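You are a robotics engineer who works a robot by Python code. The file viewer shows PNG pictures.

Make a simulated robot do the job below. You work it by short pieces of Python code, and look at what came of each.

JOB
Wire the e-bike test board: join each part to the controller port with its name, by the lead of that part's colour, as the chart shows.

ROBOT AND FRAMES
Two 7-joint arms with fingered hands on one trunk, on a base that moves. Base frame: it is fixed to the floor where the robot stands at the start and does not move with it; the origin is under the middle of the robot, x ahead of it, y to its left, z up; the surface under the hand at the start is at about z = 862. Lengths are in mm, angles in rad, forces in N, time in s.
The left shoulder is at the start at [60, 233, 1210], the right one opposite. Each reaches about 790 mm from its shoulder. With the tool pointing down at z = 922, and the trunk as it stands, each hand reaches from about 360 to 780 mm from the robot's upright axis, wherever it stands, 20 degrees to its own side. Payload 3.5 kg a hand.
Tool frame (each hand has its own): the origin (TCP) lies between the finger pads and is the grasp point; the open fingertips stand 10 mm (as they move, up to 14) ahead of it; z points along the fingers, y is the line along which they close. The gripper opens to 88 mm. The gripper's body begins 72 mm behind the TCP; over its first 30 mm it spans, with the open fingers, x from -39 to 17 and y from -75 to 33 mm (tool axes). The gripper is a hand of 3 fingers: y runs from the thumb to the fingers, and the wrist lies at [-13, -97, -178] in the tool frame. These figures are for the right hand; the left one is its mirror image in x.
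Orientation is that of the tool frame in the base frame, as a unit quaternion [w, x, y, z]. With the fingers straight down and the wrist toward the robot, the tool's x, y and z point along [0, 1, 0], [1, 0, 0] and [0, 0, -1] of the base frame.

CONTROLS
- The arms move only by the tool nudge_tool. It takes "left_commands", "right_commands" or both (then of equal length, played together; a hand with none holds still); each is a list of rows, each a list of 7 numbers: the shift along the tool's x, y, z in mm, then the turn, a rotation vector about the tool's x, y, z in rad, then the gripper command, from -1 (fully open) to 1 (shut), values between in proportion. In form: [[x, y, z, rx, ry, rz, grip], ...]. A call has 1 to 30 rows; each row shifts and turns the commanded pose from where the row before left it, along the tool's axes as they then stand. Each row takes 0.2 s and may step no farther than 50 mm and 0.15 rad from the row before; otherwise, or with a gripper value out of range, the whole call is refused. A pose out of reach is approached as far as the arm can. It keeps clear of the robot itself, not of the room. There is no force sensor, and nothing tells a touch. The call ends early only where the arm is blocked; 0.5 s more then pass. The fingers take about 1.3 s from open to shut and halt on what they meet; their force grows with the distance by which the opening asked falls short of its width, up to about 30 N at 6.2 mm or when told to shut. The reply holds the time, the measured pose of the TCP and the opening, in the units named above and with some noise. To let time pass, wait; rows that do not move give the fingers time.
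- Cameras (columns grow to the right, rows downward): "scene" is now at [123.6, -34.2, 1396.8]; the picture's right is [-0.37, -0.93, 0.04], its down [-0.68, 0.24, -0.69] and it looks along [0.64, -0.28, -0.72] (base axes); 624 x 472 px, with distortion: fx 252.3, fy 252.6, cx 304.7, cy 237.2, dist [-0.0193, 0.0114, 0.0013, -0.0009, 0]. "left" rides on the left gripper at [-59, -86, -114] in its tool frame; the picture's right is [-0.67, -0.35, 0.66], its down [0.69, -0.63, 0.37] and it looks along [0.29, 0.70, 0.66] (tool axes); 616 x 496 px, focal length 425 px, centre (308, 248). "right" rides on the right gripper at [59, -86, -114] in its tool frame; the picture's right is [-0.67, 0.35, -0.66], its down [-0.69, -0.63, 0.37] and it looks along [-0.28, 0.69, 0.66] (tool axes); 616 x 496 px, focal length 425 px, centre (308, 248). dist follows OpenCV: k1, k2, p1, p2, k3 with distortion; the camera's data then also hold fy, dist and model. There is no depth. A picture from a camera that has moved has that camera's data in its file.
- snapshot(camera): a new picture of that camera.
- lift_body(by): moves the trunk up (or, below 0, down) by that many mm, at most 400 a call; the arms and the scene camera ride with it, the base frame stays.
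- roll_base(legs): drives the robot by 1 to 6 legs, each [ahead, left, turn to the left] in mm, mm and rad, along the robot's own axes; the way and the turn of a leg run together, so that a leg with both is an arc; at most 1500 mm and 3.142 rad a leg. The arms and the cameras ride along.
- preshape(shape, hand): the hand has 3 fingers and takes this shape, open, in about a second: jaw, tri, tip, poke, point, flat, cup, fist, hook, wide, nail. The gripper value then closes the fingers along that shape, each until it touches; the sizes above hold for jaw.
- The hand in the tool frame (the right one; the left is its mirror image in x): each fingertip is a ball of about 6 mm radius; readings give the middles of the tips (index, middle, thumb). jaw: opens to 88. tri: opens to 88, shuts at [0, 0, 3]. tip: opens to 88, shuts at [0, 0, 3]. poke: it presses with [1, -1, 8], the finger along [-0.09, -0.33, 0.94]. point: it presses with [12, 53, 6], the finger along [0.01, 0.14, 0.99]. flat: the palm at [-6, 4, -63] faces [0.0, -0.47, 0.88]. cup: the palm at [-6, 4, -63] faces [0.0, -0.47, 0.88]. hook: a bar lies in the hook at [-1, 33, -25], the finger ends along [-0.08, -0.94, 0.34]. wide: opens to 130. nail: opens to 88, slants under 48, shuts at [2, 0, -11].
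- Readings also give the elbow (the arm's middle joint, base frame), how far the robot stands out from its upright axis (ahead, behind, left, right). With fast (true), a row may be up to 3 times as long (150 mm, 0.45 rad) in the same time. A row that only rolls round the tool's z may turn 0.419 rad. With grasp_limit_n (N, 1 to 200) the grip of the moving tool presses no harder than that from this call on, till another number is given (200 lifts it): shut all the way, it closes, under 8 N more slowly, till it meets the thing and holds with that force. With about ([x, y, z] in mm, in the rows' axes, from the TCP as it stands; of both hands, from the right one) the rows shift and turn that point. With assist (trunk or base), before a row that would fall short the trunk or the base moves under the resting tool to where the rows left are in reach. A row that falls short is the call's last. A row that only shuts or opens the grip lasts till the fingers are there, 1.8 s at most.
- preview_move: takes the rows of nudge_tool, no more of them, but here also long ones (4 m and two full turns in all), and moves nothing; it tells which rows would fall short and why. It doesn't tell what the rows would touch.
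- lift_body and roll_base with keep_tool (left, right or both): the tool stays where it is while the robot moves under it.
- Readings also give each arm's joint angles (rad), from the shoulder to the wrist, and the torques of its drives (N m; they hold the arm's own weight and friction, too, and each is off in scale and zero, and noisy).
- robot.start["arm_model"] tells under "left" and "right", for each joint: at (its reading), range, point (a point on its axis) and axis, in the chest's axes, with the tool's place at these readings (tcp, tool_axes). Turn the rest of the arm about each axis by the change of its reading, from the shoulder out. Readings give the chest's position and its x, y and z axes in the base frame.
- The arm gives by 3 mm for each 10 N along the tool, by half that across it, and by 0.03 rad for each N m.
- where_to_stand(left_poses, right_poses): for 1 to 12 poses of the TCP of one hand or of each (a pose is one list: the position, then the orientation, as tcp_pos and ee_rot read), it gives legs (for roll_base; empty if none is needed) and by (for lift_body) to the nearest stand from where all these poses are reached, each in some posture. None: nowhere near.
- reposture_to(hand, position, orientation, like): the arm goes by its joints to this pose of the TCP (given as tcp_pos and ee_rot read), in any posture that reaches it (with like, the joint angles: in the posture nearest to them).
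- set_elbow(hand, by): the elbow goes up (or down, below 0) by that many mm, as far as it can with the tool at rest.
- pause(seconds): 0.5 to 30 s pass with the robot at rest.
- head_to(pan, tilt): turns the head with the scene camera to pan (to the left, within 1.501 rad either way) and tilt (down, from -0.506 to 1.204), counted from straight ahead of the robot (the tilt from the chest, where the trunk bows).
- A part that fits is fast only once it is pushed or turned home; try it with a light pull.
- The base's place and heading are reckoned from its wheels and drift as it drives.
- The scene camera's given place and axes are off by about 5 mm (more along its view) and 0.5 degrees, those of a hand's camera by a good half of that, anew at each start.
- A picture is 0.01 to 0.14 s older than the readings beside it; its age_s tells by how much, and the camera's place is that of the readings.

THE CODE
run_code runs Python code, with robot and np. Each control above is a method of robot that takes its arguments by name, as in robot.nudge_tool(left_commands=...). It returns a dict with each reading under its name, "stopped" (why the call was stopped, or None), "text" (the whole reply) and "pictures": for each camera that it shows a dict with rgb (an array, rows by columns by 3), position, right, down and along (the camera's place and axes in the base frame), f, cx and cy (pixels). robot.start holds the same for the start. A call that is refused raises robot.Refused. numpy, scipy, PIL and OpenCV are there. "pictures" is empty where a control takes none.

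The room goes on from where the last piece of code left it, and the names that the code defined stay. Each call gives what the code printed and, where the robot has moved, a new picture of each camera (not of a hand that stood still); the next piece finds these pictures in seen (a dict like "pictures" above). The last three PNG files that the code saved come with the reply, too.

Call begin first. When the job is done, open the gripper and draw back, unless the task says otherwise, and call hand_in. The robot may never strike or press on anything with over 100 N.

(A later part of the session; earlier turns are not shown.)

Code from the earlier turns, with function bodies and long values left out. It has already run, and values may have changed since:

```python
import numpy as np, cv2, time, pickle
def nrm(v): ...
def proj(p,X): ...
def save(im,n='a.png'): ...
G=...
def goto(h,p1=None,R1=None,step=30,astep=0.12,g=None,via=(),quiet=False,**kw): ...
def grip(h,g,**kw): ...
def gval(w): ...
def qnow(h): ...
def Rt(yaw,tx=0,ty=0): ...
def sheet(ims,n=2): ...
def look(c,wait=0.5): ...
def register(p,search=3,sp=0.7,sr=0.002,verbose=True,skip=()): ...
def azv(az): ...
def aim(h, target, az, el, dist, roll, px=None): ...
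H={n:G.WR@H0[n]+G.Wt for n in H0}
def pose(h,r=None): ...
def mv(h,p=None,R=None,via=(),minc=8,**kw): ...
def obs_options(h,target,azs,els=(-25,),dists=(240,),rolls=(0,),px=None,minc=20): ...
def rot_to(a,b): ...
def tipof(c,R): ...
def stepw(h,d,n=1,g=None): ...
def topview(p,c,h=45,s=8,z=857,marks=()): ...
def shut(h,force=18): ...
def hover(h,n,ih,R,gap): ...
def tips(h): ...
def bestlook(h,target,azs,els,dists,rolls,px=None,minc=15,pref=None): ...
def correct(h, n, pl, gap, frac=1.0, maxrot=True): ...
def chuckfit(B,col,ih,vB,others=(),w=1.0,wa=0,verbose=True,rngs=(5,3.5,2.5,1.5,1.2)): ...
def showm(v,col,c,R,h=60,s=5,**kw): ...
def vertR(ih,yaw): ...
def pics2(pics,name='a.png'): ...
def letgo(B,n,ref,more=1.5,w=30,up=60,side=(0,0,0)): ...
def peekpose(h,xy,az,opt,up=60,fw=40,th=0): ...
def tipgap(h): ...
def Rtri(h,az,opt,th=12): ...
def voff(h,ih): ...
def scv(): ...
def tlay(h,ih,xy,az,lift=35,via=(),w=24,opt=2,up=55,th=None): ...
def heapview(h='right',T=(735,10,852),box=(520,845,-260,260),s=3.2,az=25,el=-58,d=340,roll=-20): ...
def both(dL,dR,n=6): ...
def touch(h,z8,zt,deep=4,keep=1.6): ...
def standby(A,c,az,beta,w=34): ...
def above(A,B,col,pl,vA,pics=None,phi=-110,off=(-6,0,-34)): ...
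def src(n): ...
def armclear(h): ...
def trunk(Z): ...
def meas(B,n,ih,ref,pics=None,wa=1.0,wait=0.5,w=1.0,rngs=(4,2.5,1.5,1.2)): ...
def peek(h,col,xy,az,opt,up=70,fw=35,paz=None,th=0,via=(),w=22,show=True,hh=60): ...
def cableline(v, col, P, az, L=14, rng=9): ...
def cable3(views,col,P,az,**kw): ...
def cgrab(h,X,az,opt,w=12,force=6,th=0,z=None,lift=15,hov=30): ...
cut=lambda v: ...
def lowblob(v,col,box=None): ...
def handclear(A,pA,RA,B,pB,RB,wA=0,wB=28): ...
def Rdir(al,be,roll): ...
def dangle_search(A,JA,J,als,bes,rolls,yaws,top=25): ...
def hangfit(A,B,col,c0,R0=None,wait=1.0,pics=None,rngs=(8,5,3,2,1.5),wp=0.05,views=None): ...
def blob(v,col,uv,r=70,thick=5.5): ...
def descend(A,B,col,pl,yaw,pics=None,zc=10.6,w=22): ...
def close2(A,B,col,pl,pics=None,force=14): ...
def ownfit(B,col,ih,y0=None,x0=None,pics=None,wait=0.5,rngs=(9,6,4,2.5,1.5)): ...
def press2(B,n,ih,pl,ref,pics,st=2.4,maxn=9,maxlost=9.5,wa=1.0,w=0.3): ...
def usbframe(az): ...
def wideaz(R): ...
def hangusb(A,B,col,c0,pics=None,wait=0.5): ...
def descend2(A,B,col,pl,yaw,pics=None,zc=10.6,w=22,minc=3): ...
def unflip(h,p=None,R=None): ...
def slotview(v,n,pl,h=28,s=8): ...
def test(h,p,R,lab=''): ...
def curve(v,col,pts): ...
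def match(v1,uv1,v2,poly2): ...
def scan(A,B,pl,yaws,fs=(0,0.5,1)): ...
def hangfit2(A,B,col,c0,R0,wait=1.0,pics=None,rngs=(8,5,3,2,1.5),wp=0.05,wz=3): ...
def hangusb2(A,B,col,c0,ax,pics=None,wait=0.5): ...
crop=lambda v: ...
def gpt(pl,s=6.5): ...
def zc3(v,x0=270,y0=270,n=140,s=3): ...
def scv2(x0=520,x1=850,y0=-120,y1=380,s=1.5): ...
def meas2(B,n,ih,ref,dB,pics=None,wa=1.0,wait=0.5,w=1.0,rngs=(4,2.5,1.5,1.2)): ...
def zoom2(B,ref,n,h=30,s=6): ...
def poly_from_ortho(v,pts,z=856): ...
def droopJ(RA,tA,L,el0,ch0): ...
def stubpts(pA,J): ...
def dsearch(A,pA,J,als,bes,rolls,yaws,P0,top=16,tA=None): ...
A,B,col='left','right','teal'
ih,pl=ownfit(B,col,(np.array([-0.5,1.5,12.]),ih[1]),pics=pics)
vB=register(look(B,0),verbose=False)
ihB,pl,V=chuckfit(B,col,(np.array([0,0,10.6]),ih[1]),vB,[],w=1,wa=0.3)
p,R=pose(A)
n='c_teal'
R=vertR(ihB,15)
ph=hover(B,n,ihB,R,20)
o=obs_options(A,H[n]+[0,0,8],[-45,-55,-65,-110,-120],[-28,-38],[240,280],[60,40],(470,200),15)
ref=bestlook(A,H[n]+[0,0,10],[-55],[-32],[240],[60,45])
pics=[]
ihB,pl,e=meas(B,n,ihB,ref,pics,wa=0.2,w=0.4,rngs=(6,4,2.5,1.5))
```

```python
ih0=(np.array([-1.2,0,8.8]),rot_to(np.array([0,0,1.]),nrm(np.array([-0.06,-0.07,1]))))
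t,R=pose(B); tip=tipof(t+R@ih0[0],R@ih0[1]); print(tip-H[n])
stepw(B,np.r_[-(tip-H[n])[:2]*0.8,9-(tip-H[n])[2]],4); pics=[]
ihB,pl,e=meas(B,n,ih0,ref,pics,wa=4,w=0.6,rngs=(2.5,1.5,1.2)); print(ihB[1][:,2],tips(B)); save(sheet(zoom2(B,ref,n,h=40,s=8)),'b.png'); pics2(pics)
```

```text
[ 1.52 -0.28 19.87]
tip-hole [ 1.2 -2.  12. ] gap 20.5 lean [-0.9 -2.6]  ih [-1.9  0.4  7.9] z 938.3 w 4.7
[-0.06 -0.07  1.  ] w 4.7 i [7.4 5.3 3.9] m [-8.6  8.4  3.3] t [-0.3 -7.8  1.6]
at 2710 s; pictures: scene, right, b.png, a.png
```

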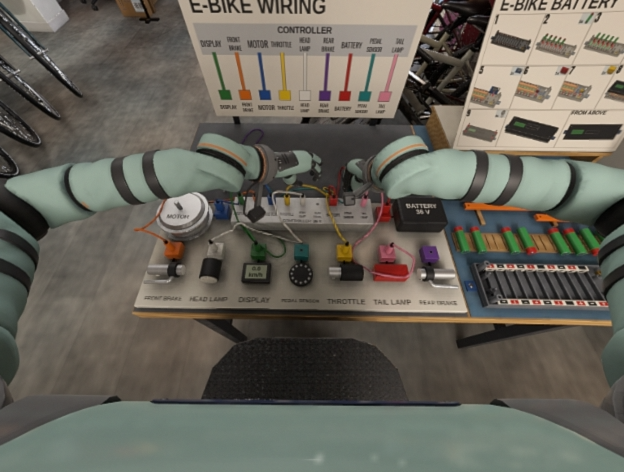

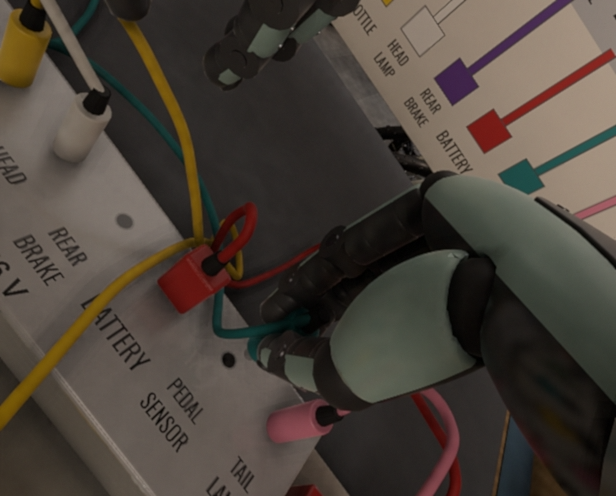

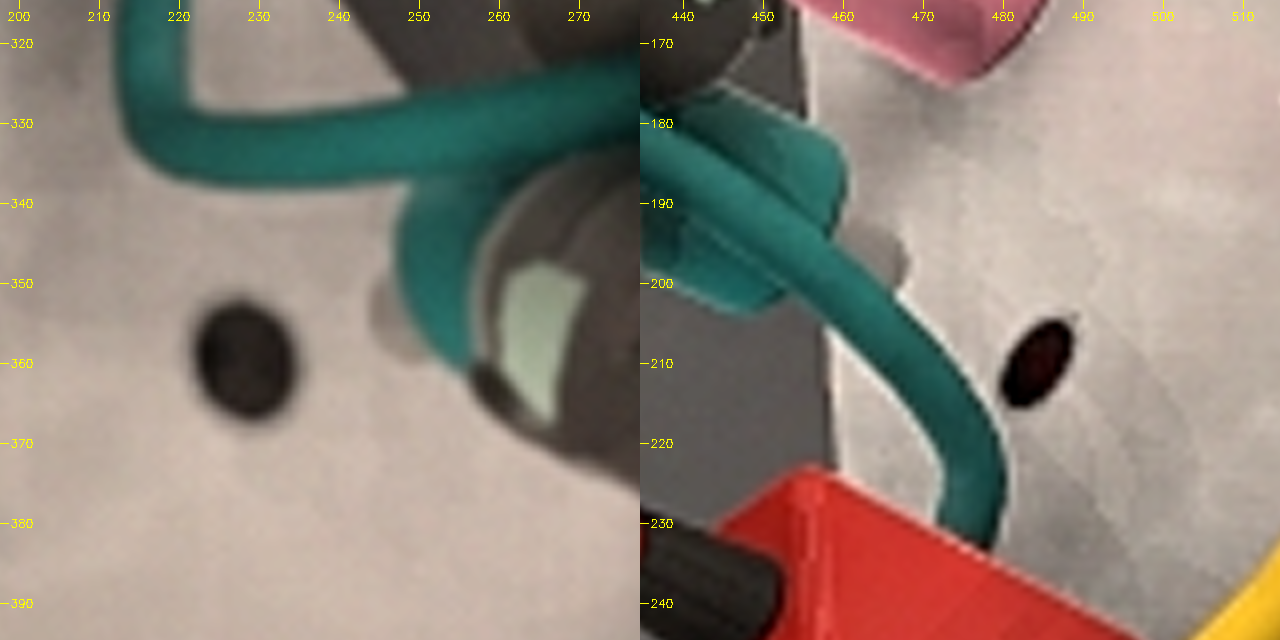

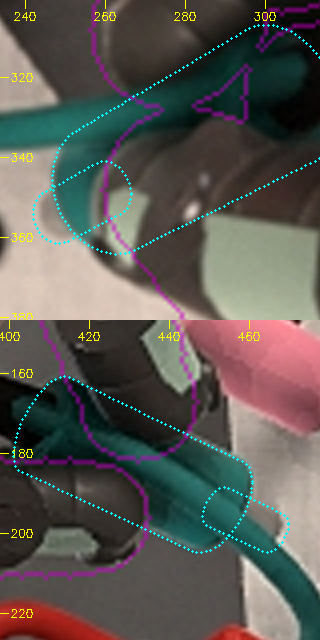

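```python
pics=[]; correct(B,n,pl,6,frac=0.7); ihB,pl,e=meas(B,n,ihB,ref,pics,wa=4,w=0.5,rngs=(2.5,1.5,1.2))
stepw(B,[-e[0],-e[1],2.0-e[2]],2); ihB,pl,e=meas(B,n,ihB,ref,pics,wa=4,w=0.5,rngs=(2.5,1.5,1.2)); pics2(pics); save(sheet(zoom2(B,ref,n,h=30,s=8)),'b.png'); print(tips(B))
```

```text
tip-hole [-0.3  0.6  6.1] gap 14.6 lean [-0.  -0.8]  ih [-1.9  0.2  7.6] z 933.4 w 4.6
tip-hole [ 0.6 -0.6  1.7] gap 10.2 lean [-0. -1.]  ih [-2.   0.3  7.7] z 927.2 w 4.6
w 4.6 i [7.3 5.2 3.6] m [-8.6  8.4  3.3] t [-0.3 -7.8  1.6]
at 2714 s; pictures: scene, right, a.png, b.png
```

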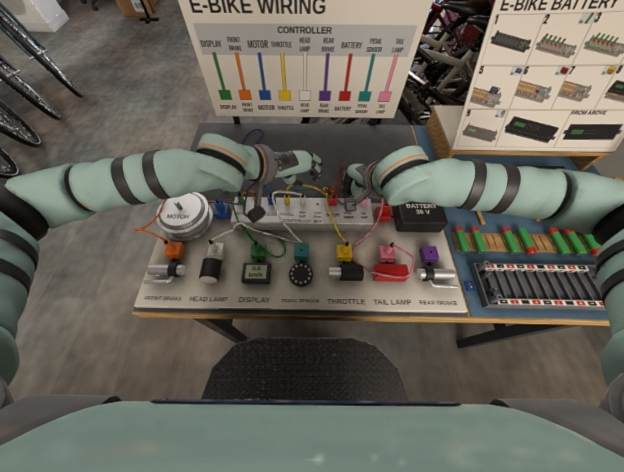

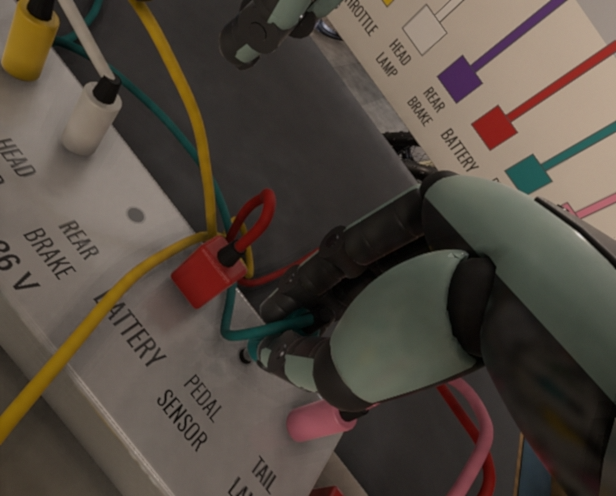

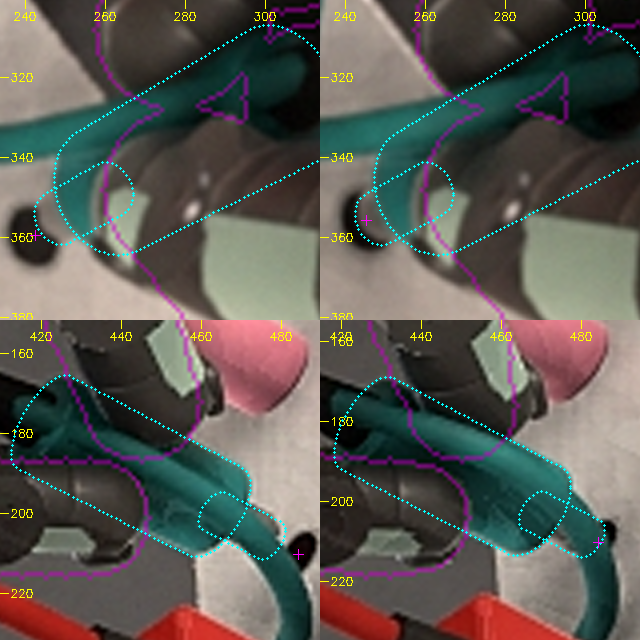

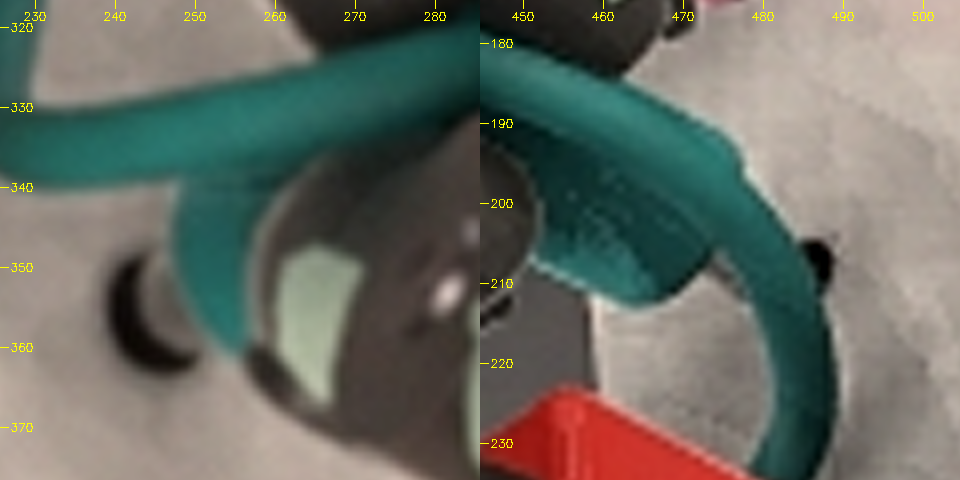

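```python
pics=[]; ihB,pl=press2(B,n,ihB,pl,ref,pics,wa=4,w=0.5,maxn=8,maxlost=8.5)
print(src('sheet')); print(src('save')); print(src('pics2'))
z=zoom2(B,ref,n)
save(sheet(pics[-6:],6) if True else None,'a') if False else None
```

```text
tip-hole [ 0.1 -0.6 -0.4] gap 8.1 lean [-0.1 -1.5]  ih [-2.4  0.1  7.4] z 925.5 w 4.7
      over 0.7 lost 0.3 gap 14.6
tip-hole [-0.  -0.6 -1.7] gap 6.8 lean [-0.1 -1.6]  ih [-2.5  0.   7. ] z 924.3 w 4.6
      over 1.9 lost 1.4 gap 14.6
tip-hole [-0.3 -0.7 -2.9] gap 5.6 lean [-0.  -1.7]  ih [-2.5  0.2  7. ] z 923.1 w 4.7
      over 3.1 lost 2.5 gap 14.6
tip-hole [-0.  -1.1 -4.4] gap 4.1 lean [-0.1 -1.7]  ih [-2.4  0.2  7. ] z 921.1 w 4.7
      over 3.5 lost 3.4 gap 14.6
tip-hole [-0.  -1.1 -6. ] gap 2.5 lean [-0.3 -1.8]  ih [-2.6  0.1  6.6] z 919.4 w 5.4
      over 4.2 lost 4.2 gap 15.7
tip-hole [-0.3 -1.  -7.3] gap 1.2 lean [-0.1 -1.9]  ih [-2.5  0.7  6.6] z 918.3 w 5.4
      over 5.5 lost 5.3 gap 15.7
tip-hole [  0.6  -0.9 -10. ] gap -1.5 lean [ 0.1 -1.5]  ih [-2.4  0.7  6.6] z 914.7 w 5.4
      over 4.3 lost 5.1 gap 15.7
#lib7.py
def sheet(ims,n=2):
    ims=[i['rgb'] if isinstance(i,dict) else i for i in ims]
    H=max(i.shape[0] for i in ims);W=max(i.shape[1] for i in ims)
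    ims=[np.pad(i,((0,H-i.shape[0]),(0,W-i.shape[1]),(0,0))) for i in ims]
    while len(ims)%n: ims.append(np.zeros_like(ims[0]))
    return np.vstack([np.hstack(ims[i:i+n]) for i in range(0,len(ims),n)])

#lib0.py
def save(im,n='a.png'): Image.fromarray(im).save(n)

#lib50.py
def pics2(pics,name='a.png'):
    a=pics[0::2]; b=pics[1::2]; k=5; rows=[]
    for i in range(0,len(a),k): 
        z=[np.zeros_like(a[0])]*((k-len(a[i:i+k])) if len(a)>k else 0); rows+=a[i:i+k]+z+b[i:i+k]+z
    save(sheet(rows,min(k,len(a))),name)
at 2722 s; pictures: scene, right
```

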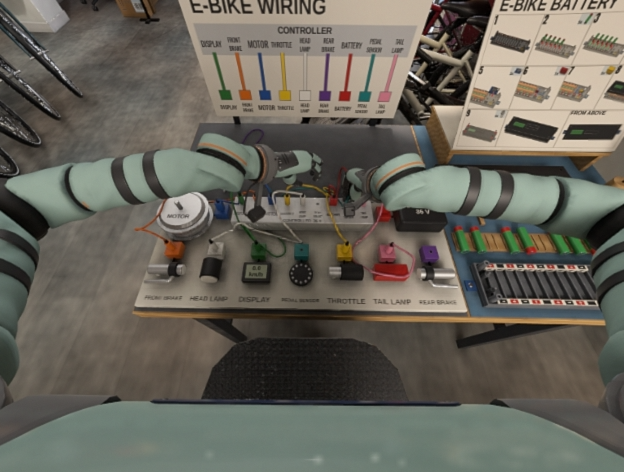

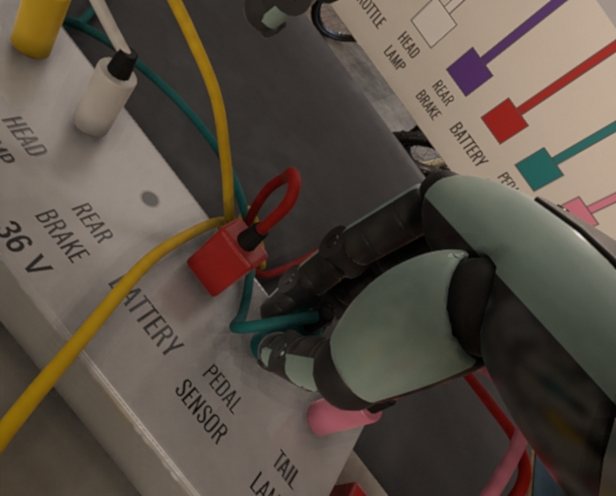

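```python
ims=letgo(B,n,ref,more=0.3,w=20,side=(-8,0,0),up=90)
save(sheet(z+list(ims),2),'a.png')
```

```text
teal c [ 479.83 -108.41  909.68] axis [-0.0, -0.006, -1.0] az -91.4 n [(50, 124), (69, 104)] mad 0.68 
c_teal seat gap -0.76
at 2729 s; pictures: scene, right, a.png
```

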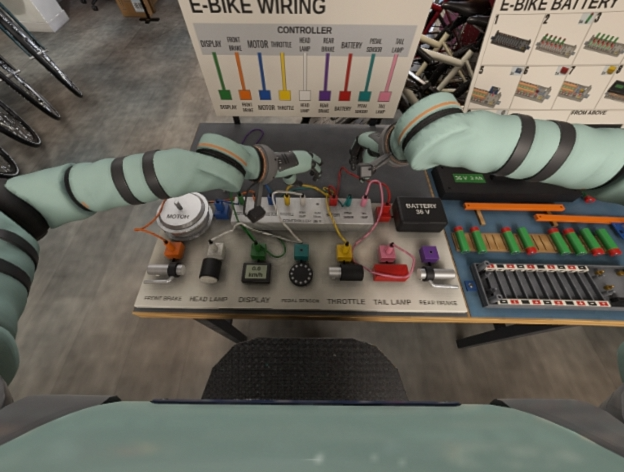

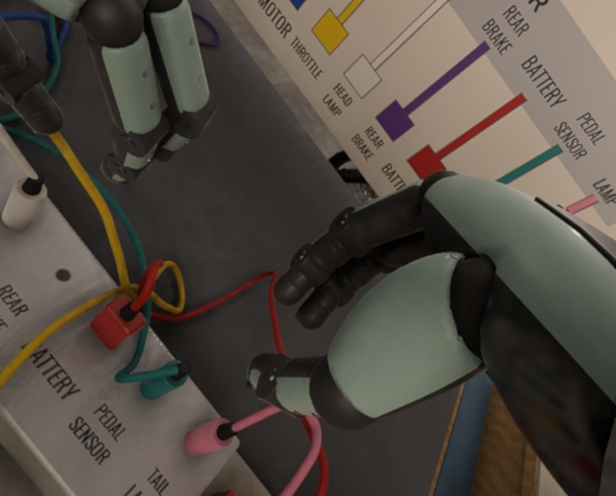

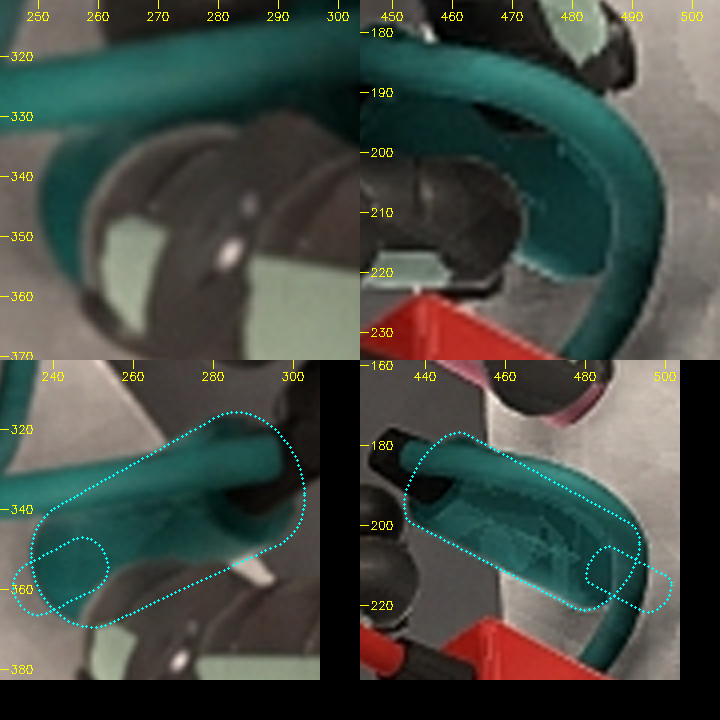

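```python
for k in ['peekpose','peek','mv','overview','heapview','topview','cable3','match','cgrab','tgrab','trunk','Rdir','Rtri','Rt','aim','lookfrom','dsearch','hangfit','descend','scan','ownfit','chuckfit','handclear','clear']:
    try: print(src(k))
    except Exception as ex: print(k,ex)
for h in('left','right'): print(h,pose(h)[0].round(0),pose(h)[1].round(2).tolist())
```

```text
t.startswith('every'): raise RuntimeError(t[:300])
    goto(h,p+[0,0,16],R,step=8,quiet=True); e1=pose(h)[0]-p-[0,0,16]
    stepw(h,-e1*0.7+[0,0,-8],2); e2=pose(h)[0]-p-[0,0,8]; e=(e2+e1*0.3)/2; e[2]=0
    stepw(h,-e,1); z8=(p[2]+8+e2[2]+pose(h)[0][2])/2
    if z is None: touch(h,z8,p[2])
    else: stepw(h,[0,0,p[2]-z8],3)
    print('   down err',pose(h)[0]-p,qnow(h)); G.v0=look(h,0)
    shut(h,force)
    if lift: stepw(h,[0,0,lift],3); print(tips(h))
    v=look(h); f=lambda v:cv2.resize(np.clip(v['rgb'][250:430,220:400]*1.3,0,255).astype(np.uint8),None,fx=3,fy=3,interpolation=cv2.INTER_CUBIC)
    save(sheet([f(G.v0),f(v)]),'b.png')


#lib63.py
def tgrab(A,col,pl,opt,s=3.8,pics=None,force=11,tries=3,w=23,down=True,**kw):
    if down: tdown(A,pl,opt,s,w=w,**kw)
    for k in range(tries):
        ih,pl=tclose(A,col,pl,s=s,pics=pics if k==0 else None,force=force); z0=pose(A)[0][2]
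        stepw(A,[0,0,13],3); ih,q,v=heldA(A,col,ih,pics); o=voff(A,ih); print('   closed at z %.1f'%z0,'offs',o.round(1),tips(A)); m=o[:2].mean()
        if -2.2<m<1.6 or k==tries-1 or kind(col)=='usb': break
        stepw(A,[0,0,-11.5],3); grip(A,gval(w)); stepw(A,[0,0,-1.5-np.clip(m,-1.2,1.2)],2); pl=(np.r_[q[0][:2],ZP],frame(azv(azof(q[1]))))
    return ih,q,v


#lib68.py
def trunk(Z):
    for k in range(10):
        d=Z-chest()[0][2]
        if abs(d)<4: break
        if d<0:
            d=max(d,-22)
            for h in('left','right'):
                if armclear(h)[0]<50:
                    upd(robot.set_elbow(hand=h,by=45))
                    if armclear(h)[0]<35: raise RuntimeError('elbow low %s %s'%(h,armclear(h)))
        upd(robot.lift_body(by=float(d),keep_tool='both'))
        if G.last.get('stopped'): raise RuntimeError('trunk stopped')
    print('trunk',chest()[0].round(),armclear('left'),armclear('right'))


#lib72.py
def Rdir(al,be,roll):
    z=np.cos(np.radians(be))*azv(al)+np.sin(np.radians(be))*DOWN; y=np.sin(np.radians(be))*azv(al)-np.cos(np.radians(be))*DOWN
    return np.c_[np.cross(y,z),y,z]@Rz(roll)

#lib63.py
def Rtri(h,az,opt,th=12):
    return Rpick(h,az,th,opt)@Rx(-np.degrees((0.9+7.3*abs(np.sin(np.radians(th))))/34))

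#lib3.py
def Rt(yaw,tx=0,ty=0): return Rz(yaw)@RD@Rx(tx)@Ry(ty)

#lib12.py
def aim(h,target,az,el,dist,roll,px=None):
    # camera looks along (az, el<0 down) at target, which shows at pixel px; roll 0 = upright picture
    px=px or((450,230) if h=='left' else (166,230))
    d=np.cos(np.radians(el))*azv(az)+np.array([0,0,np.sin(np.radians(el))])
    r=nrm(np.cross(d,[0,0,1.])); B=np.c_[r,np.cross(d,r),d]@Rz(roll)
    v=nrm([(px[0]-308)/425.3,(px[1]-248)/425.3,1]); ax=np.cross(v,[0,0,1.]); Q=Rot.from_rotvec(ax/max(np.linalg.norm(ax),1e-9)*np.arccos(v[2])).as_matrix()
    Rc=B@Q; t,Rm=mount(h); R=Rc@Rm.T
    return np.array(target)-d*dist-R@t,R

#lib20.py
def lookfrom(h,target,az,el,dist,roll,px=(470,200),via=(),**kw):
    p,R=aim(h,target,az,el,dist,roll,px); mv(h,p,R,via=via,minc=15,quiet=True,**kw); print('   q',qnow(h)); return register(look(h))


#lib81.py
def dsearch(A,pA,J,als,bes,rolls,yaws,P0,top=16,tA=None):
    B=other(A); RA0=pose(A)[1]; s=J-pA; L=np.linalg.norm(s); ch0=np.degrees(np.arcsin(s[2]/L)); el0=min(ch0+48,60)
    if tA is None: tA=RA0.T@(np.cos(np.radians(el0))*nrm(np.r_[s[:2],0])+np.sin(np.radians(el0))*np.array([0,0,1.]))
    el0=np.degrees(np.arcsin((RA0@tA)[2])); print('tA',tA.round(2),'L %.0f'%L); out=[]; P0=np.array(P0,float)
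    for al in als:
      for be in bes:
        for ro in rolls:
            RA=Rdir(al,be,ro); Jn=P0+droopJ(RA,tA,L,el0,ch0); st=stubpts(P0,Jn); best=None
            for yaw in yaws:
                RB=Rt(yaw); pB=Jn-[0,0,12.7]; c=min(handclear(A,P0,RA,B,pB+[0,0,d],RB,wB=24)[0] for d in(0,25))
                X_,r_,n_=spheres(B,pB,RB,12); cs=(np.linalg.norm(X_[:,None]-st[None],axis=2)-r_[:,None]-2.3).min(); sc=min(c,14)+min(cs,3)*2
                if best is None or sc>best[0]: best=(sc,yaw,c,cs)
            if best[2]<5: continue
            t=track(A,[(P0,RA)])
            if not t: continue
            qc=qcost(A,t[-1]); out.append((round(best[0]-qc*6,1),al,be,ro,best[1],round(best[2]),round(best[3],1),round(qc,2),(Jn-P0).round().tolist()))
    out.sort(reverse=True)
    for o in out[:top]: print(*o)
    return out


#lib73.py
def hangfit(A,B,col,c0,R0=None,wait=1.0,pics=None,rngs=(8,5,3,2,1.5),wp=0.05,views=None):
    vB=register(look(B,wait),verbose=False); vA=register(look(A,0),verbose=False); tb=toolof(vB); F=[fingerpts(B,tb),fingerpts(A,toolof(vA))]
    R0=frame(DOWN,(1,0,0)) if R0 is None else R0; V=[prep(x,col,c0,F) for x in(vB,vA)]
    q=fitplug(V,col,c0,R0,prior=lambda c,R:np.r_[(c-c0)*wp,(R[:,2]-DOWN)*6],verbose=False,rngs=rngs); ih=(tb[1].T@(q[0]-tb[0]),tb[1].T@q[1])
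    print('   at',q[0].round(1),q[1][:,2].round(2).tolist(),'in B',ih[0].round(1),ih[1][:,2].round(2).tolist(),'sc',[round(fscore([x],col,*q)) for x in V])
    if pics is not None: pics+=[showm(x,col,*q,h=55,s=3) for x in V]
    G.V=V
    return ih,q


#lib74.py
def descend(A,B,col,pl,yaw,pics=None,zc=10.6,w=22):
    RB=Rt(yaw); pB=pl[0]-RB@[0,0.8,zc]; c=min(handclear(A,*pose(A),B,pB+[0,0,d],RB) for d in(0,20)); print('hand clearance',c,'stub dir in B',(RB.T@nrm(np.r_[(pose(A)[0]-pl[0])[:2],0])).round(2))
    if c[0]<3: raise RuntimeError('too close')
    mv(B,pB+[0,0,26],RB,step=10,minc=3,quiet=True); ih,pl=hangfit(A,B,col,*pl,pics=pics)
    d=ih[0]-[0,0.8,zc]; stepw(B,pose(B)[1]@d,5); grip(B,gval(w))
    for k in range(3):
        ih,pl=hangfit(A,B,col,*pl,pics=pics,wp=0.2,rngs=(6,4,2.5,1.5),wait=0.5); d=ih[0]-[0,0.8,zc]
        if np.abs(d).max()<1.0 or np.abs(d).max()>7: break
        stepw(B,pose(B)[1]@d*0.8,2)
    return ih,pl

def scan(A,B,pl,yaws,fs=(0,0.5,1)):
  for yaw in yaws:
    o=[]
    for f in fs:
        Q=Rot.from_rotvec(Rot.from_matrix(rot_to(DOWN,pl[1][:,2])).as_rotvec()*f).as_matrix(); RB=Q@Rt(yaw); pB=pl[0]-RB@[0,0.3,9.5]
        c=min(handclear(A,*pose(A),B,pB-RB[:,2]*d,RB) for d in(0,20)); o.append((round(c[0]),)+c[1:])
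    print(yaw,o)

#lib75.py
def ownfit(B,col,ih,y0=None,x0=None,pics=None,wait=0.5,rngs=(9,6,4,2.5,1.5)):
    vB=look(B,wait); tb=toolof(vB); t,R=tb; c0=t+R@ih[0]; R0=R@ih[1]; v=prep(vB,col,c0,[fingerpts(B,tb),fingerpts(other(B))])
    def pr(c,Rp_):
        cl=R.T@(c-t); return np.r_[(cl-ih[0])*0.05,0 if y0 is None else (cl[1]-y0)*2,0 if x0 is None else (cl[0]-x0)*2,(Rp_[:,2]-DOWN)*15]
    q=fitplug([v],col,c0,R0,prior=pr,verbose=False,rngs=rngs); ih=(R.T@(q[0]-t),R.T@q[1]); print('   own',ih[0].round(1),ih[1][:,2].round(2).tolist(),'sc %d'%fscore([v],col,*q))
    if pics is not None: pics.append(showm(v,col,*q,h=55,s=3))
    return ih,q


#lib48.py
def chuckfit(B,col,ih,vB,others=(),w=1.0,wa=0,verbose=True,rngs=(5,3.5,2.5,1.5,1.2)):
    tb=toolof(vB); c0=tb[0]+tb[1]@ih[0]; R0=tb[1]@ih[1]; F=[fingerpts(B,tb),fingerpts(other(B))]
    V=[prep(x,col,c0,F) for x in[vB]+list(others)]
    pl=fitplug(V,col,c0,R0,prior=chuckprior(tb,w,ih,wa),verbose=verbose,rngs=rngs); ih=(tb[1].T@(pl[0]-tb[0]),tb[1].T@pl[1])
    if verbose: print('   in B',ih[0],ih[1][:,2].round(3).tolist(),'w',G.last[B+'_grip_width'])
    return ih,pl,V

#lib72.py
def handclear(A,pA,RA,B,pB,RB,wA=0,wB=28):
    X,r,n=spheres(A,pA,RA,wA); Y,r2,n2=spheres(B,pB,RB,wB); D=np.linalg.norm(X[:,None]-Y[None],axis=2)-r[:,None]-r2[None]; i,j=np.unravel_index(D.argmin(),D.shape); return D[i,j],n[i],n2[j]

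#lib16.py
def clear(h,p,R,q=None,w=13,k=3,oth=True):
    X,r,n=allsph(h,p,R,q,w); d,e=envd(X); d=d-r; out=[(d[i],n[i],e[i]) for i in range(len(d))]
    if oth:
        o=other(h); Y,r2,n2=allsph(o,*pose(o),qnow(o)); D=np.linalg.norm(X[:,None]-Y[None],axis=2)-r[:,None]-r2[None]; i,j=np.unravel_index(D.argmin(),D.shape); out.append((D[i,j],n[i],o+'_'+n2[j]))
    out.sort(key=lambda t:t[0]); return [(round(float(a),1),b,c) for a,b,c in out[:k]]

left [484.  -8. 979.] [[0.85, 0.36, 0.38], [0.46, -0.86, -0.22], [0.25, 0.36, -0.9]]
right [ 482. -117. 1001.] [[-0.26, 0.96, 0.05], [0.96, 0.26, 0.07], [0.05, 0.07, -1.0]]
at 2729 s; pictures: none, as the robot has not moved
```

```python
mv('right',[520,-150,1035],Rt(40),quiet=True)
p,R=pose('left'); mv('left',p+[0,20,50],R,quiet=True)
v=heapview('left',T=(650,170,852),box=(490,830,-60,340),s=2.6,az=25,el=-62,d=300,roll=-20); vL1=v
```

```text
at 2734 s; pictures: scene, right, left, a.png
```

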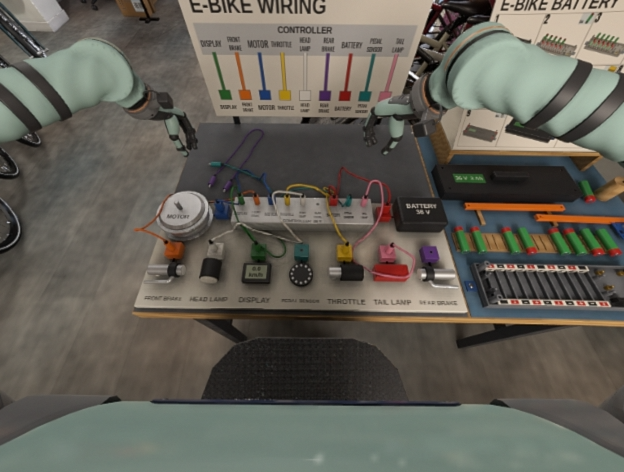

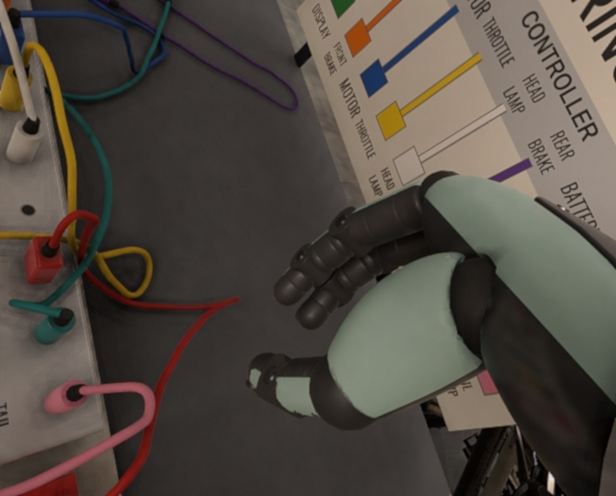

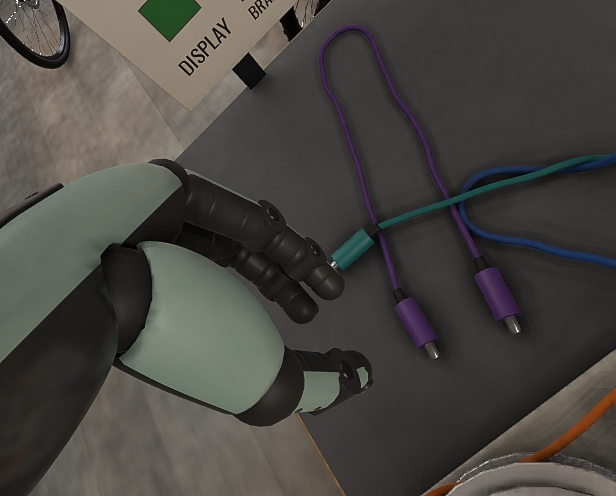

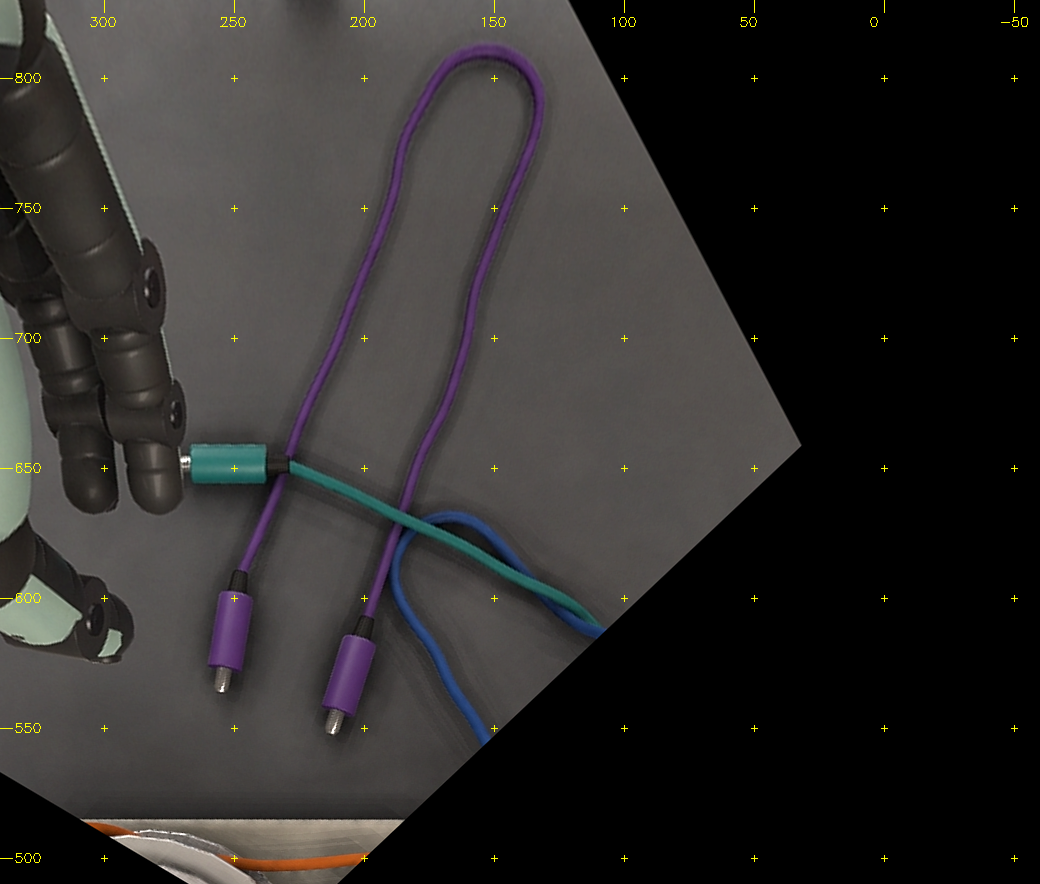

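```python
trunk(1150)
A='left';B='right';col='teal'
p,R=peekpose(A,(622,168),64,2,up=65,fw=35,th=0); mv(A,p,R,quiet=True); v1=register(look(A),verbose=False); print(qnow(A))
p,R=peekpose(A,(622,168),24,2,up=65,fw=35,th=0); mv(A,p,R,quiet=True); v2=register(look(A),verbose=False); print(qnow(A))
save(sheet([topview(v,[625,180],65,5,858,[]) for v in(v1,v2)]),'a.png')
for P in([636,198,858],[626,176,858],[620,165,858],[614,153,858]):
    try: cable3([v1,v2],col,P,64,L=7)
    except Exception as ex: print(ex)
```

```text
trunk [  13.  -10. 1150.] (198.3, 'arm12', 'axle') (208.5, 'arm12', 'stand')
[ 1.32  0.98 -1.14  1.36  1.6  -1.02  0.53]
[ 1.32  0.75 -0.93  0.9   2.16 -1.37 -0.51]
cable [634.8 198.6 854.4] dir [ 0.52  0.82 -0.21] az 57 angle 2
cable [623.7 177.1 856.4] dir [0.33 0.93 0.14] az 71 angle 0
cable [618.8 165.6 855.7] dir [ 0.58  0.58 -0.57] az 45 angle 2
cable [611.8 154.1 857. ] dir [ 0.6   0.74 -0.31] az 51 angle 2
at 2741 s; pictures: scene, left, a.png
```

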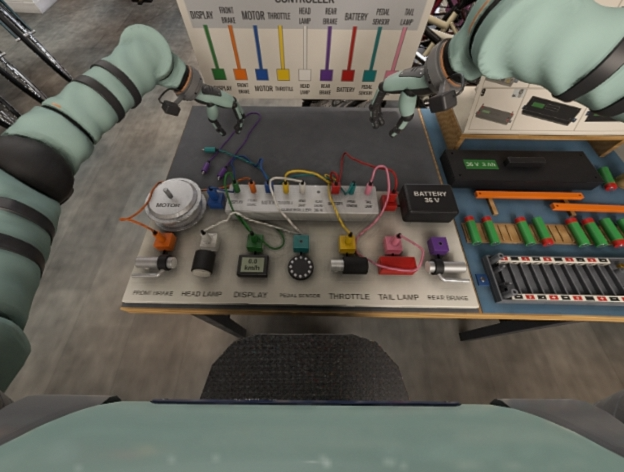

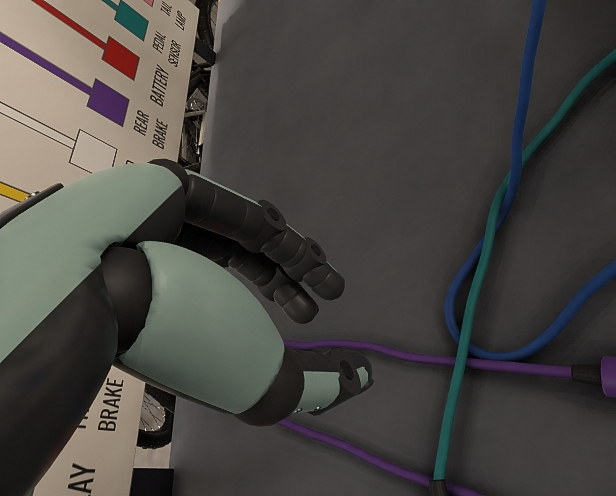

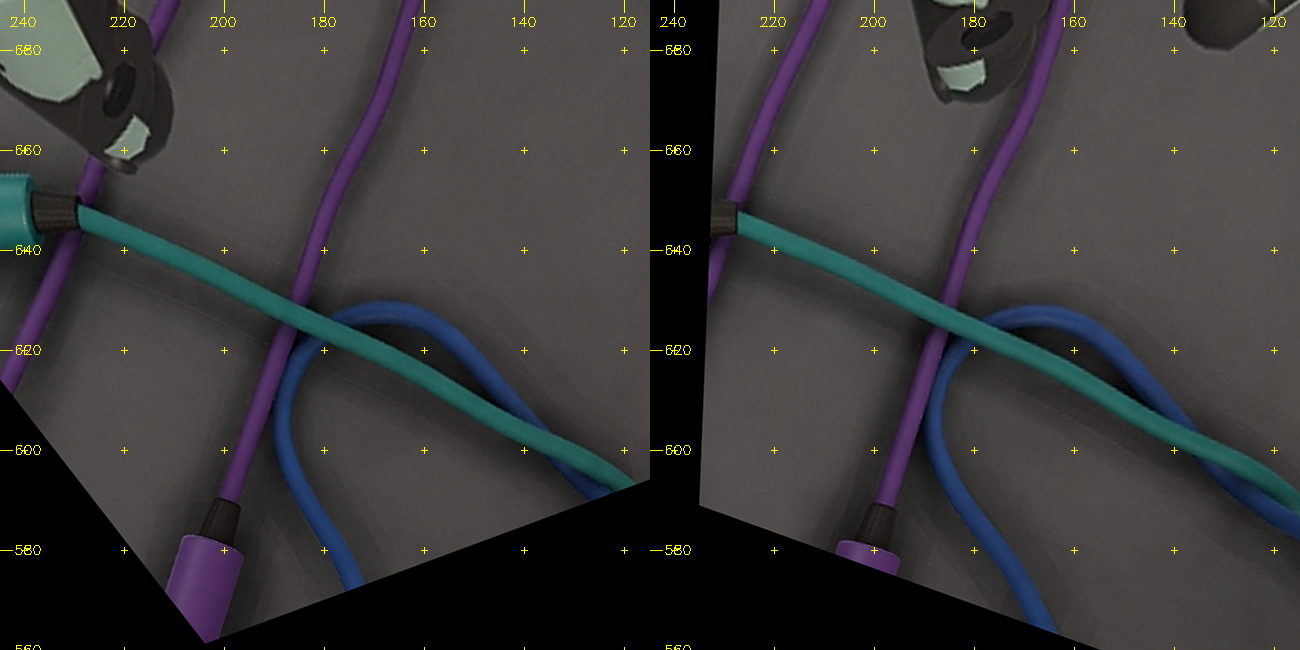

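```python
p,R=aim(A,(590,110,855),-20,-62,190,-10,(470,230)); mv(A,p,R,quiet=True); v3=register(look(A),verbose=False); print(qnow(A))
f=lambda v,X,h,s: crop(np.clip(v['rgb']*1.6,0,255).astype(np.uint8),proj(v,np.array(X,float)),h,s)
save(sheet([f(v1,(592,118,857),75,4),f(v3,(585,105,857),100,3)]),'a.png')
for P in([636,198,858],[626,176,858],[620,165,858],[614,153,858]):
    try: cable3([v1,vL1],col,P,64,L=7); cable3([v1,v3],col,P,64,L=7)
    except Exception as ex: print(ex)
```

```text
[ 1.23  1.13 -1.24  1.85  1.32 -1.18  2.06]
cable [628.2 201.8 873.7] dir [ 0.57  0.66 -0.48] az 49 angle 1
cable [630.  200.9 867.4] dir [ 0.51  0.85 -0.15] az 59 angle 6
cable [621.  178.4 865.5] dir [ 0.53  0.44 -0.72] az 40 angle 1
cable [618.3 179.8 870.6] dir [ 0.42  0.91 -0.07] az 65 angle 7
cable [612.4 168.7 874.2] dir [0.43 0.9  0.08] az 65 angle 1
cable [612.  168.9 873.7] dir [ 0.51  0.85 -0.14] az 59 angle 6
cable [604.7 157.5 877. ] dir [0.42 0.88 0.22] az 65 angle 2
cable [604.3 157.7 876.9] dir [ 0.54  0.84 -0.07] az 57 angle 5
at 2745 s; pictures: scene, left, a.png
```

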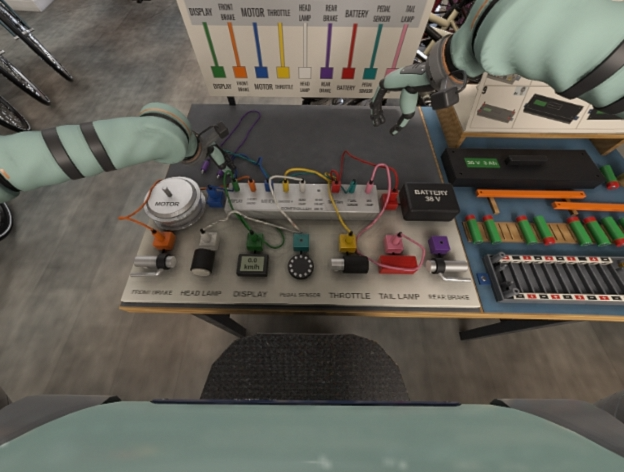

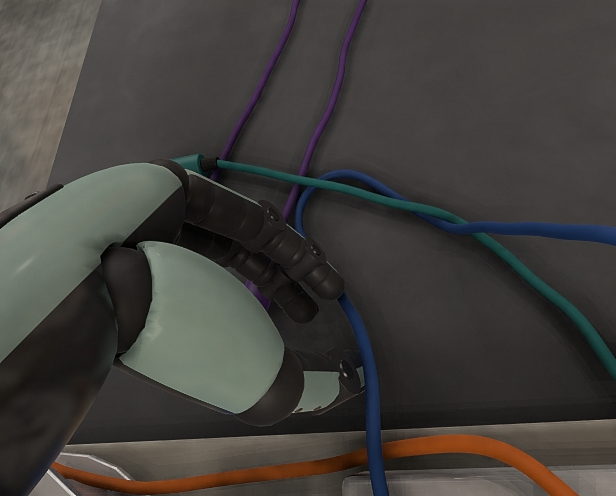

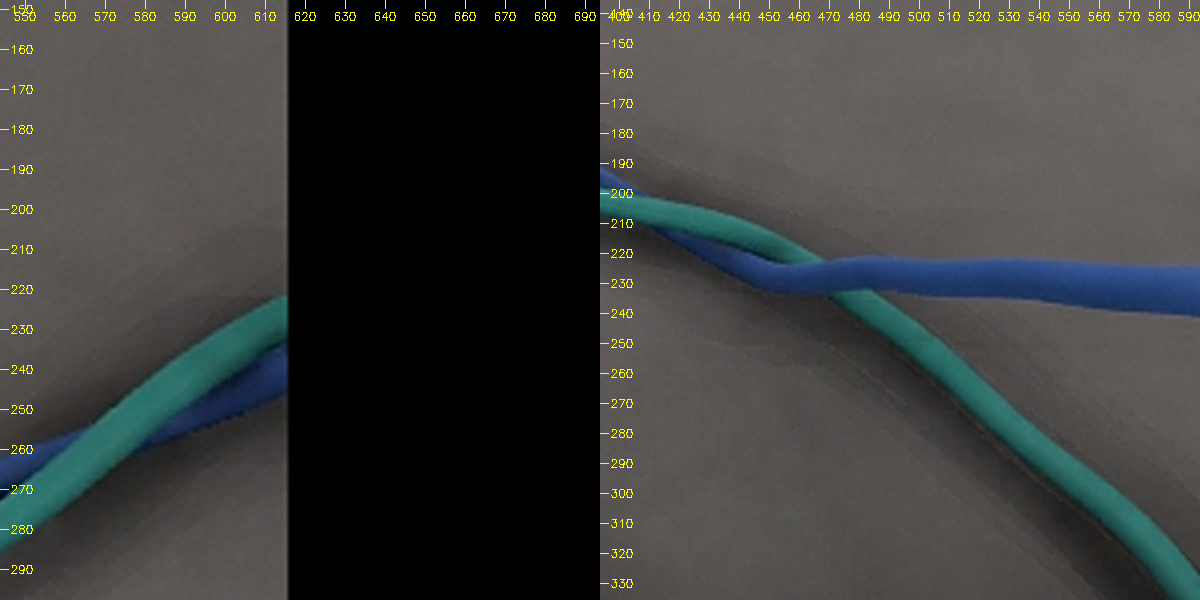

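```python
p,R=pose(A); mv(A,p+[0,10,25],R,quiet=True)
cgrab(A,[637,205,858],65,2,w=13,force=5,th=0,lift=10)
```

```text
touch at 860.1 over 3.5 now 860.9
   down err [ 1.67 -0.35  0.3 ] [ 1.25  0.96 -1.22  1.36  1.46 -0.83  0.54]
width 0.2 [[-7.1, 3.1, 3.4], [7.5, 2.3, 4.0], [1.0, -8.4, 3.6]]
w 0.2 i [-7.1  3.1  3.4] m [7.3 2.1 5.2] t [ 1.  -8.4  3.6]
at 2757 s; pictures: scene, left, b.png
```

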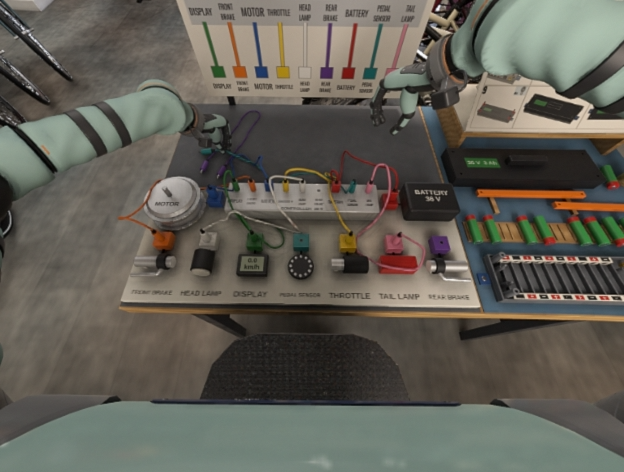

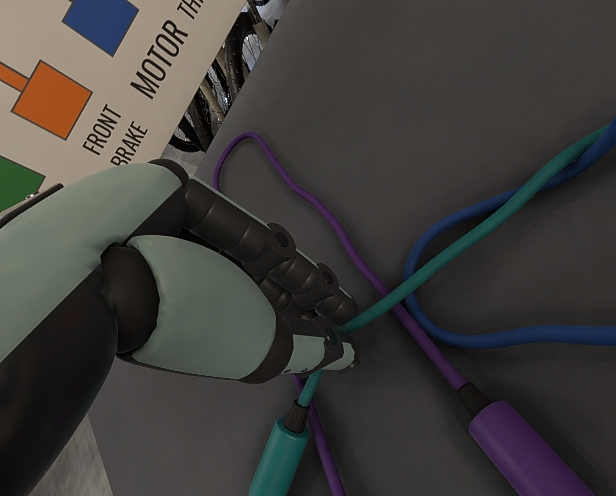

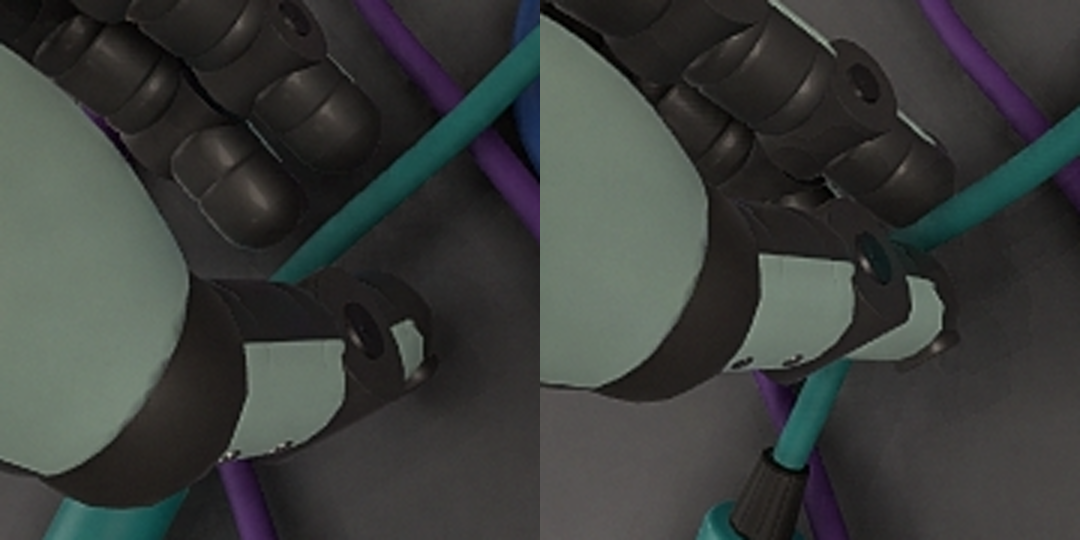

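```python
stepw(A,np.r_[azv(68)[:2]*38,2],8); stepw(A,[0,0,-9],3); grip(A,gval(14)); stepw(A,[0,0,25],3)
p,R=peekpose(A,(637,205),64,2,up=65,fw=35,th=0); mv(A,p,R,quiet=True); v1=register(look(A),verbose=False)
save(topview(v1,[640,215],75,5,858,[]),'a.png')
```

```text
at 2764 s; pictures: scene, left, a.png
```

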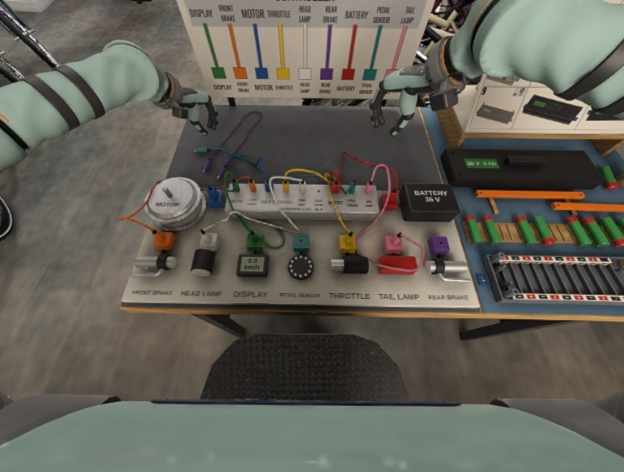

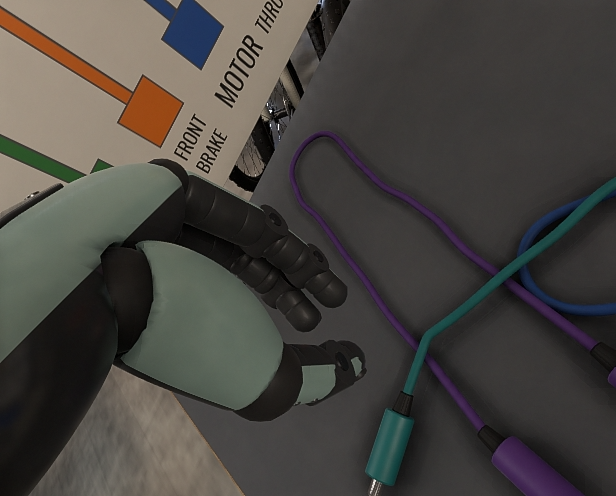

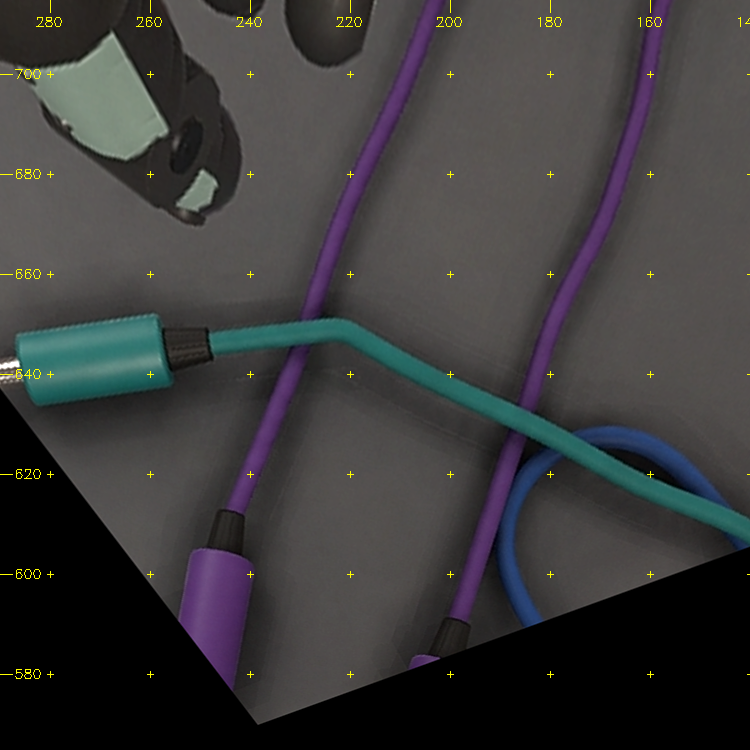

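```python
p,R=peekpose(A,(650,205),112,2,up=65,fw=35,th=0); mv(A,p,R,quiet=True); v2=register(look(A),verbose=False); print(qnow(A))
save(sheet([topview(v,[640,215],55,5,858,[]) for v in(v1,v2)]),'a.png')
for P in([644,212,858],[638,200,858],[632,187,858]):
    try: cable3([v1,v2],col,P,65,L=6)
    except Exception as ex: print(ex)
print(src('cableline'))
```

```text
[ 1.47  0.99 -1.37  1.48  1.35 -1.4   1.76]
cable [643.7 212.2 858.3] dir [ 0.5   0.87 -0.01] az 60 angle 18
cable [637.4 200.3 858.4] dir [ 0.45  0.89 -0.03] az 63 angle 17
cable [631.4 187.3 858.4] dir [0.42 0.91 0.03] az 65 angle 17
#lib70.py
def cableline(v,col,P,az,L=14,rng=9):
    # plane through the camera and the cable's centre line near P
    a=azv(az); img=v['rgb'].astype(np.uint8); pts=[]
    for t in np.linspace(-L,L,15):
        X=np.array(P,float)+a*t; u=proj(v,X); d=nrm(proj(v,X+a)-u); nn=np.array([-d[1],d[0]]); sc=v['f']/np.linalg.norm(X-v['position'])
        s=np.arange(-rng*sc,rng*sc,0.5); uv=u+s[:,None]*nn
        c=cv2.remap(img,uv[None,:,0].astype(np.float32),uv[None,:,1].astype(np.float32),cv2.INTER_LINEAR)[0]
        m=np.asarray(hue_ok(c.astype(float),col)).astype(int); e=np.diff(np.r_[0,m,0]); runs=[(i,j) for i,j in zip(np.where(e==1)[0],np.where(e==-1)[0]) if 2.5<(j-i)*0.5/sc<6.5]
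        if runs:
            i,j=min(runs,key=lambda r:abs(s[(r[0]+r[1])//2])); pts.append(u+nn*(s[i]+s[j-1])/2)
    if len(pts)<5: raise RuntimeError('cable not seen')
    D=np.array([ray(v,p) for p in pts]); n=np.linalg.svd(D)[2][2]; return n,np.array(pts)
at 2766 s; pictures: scene, left, a.png
```

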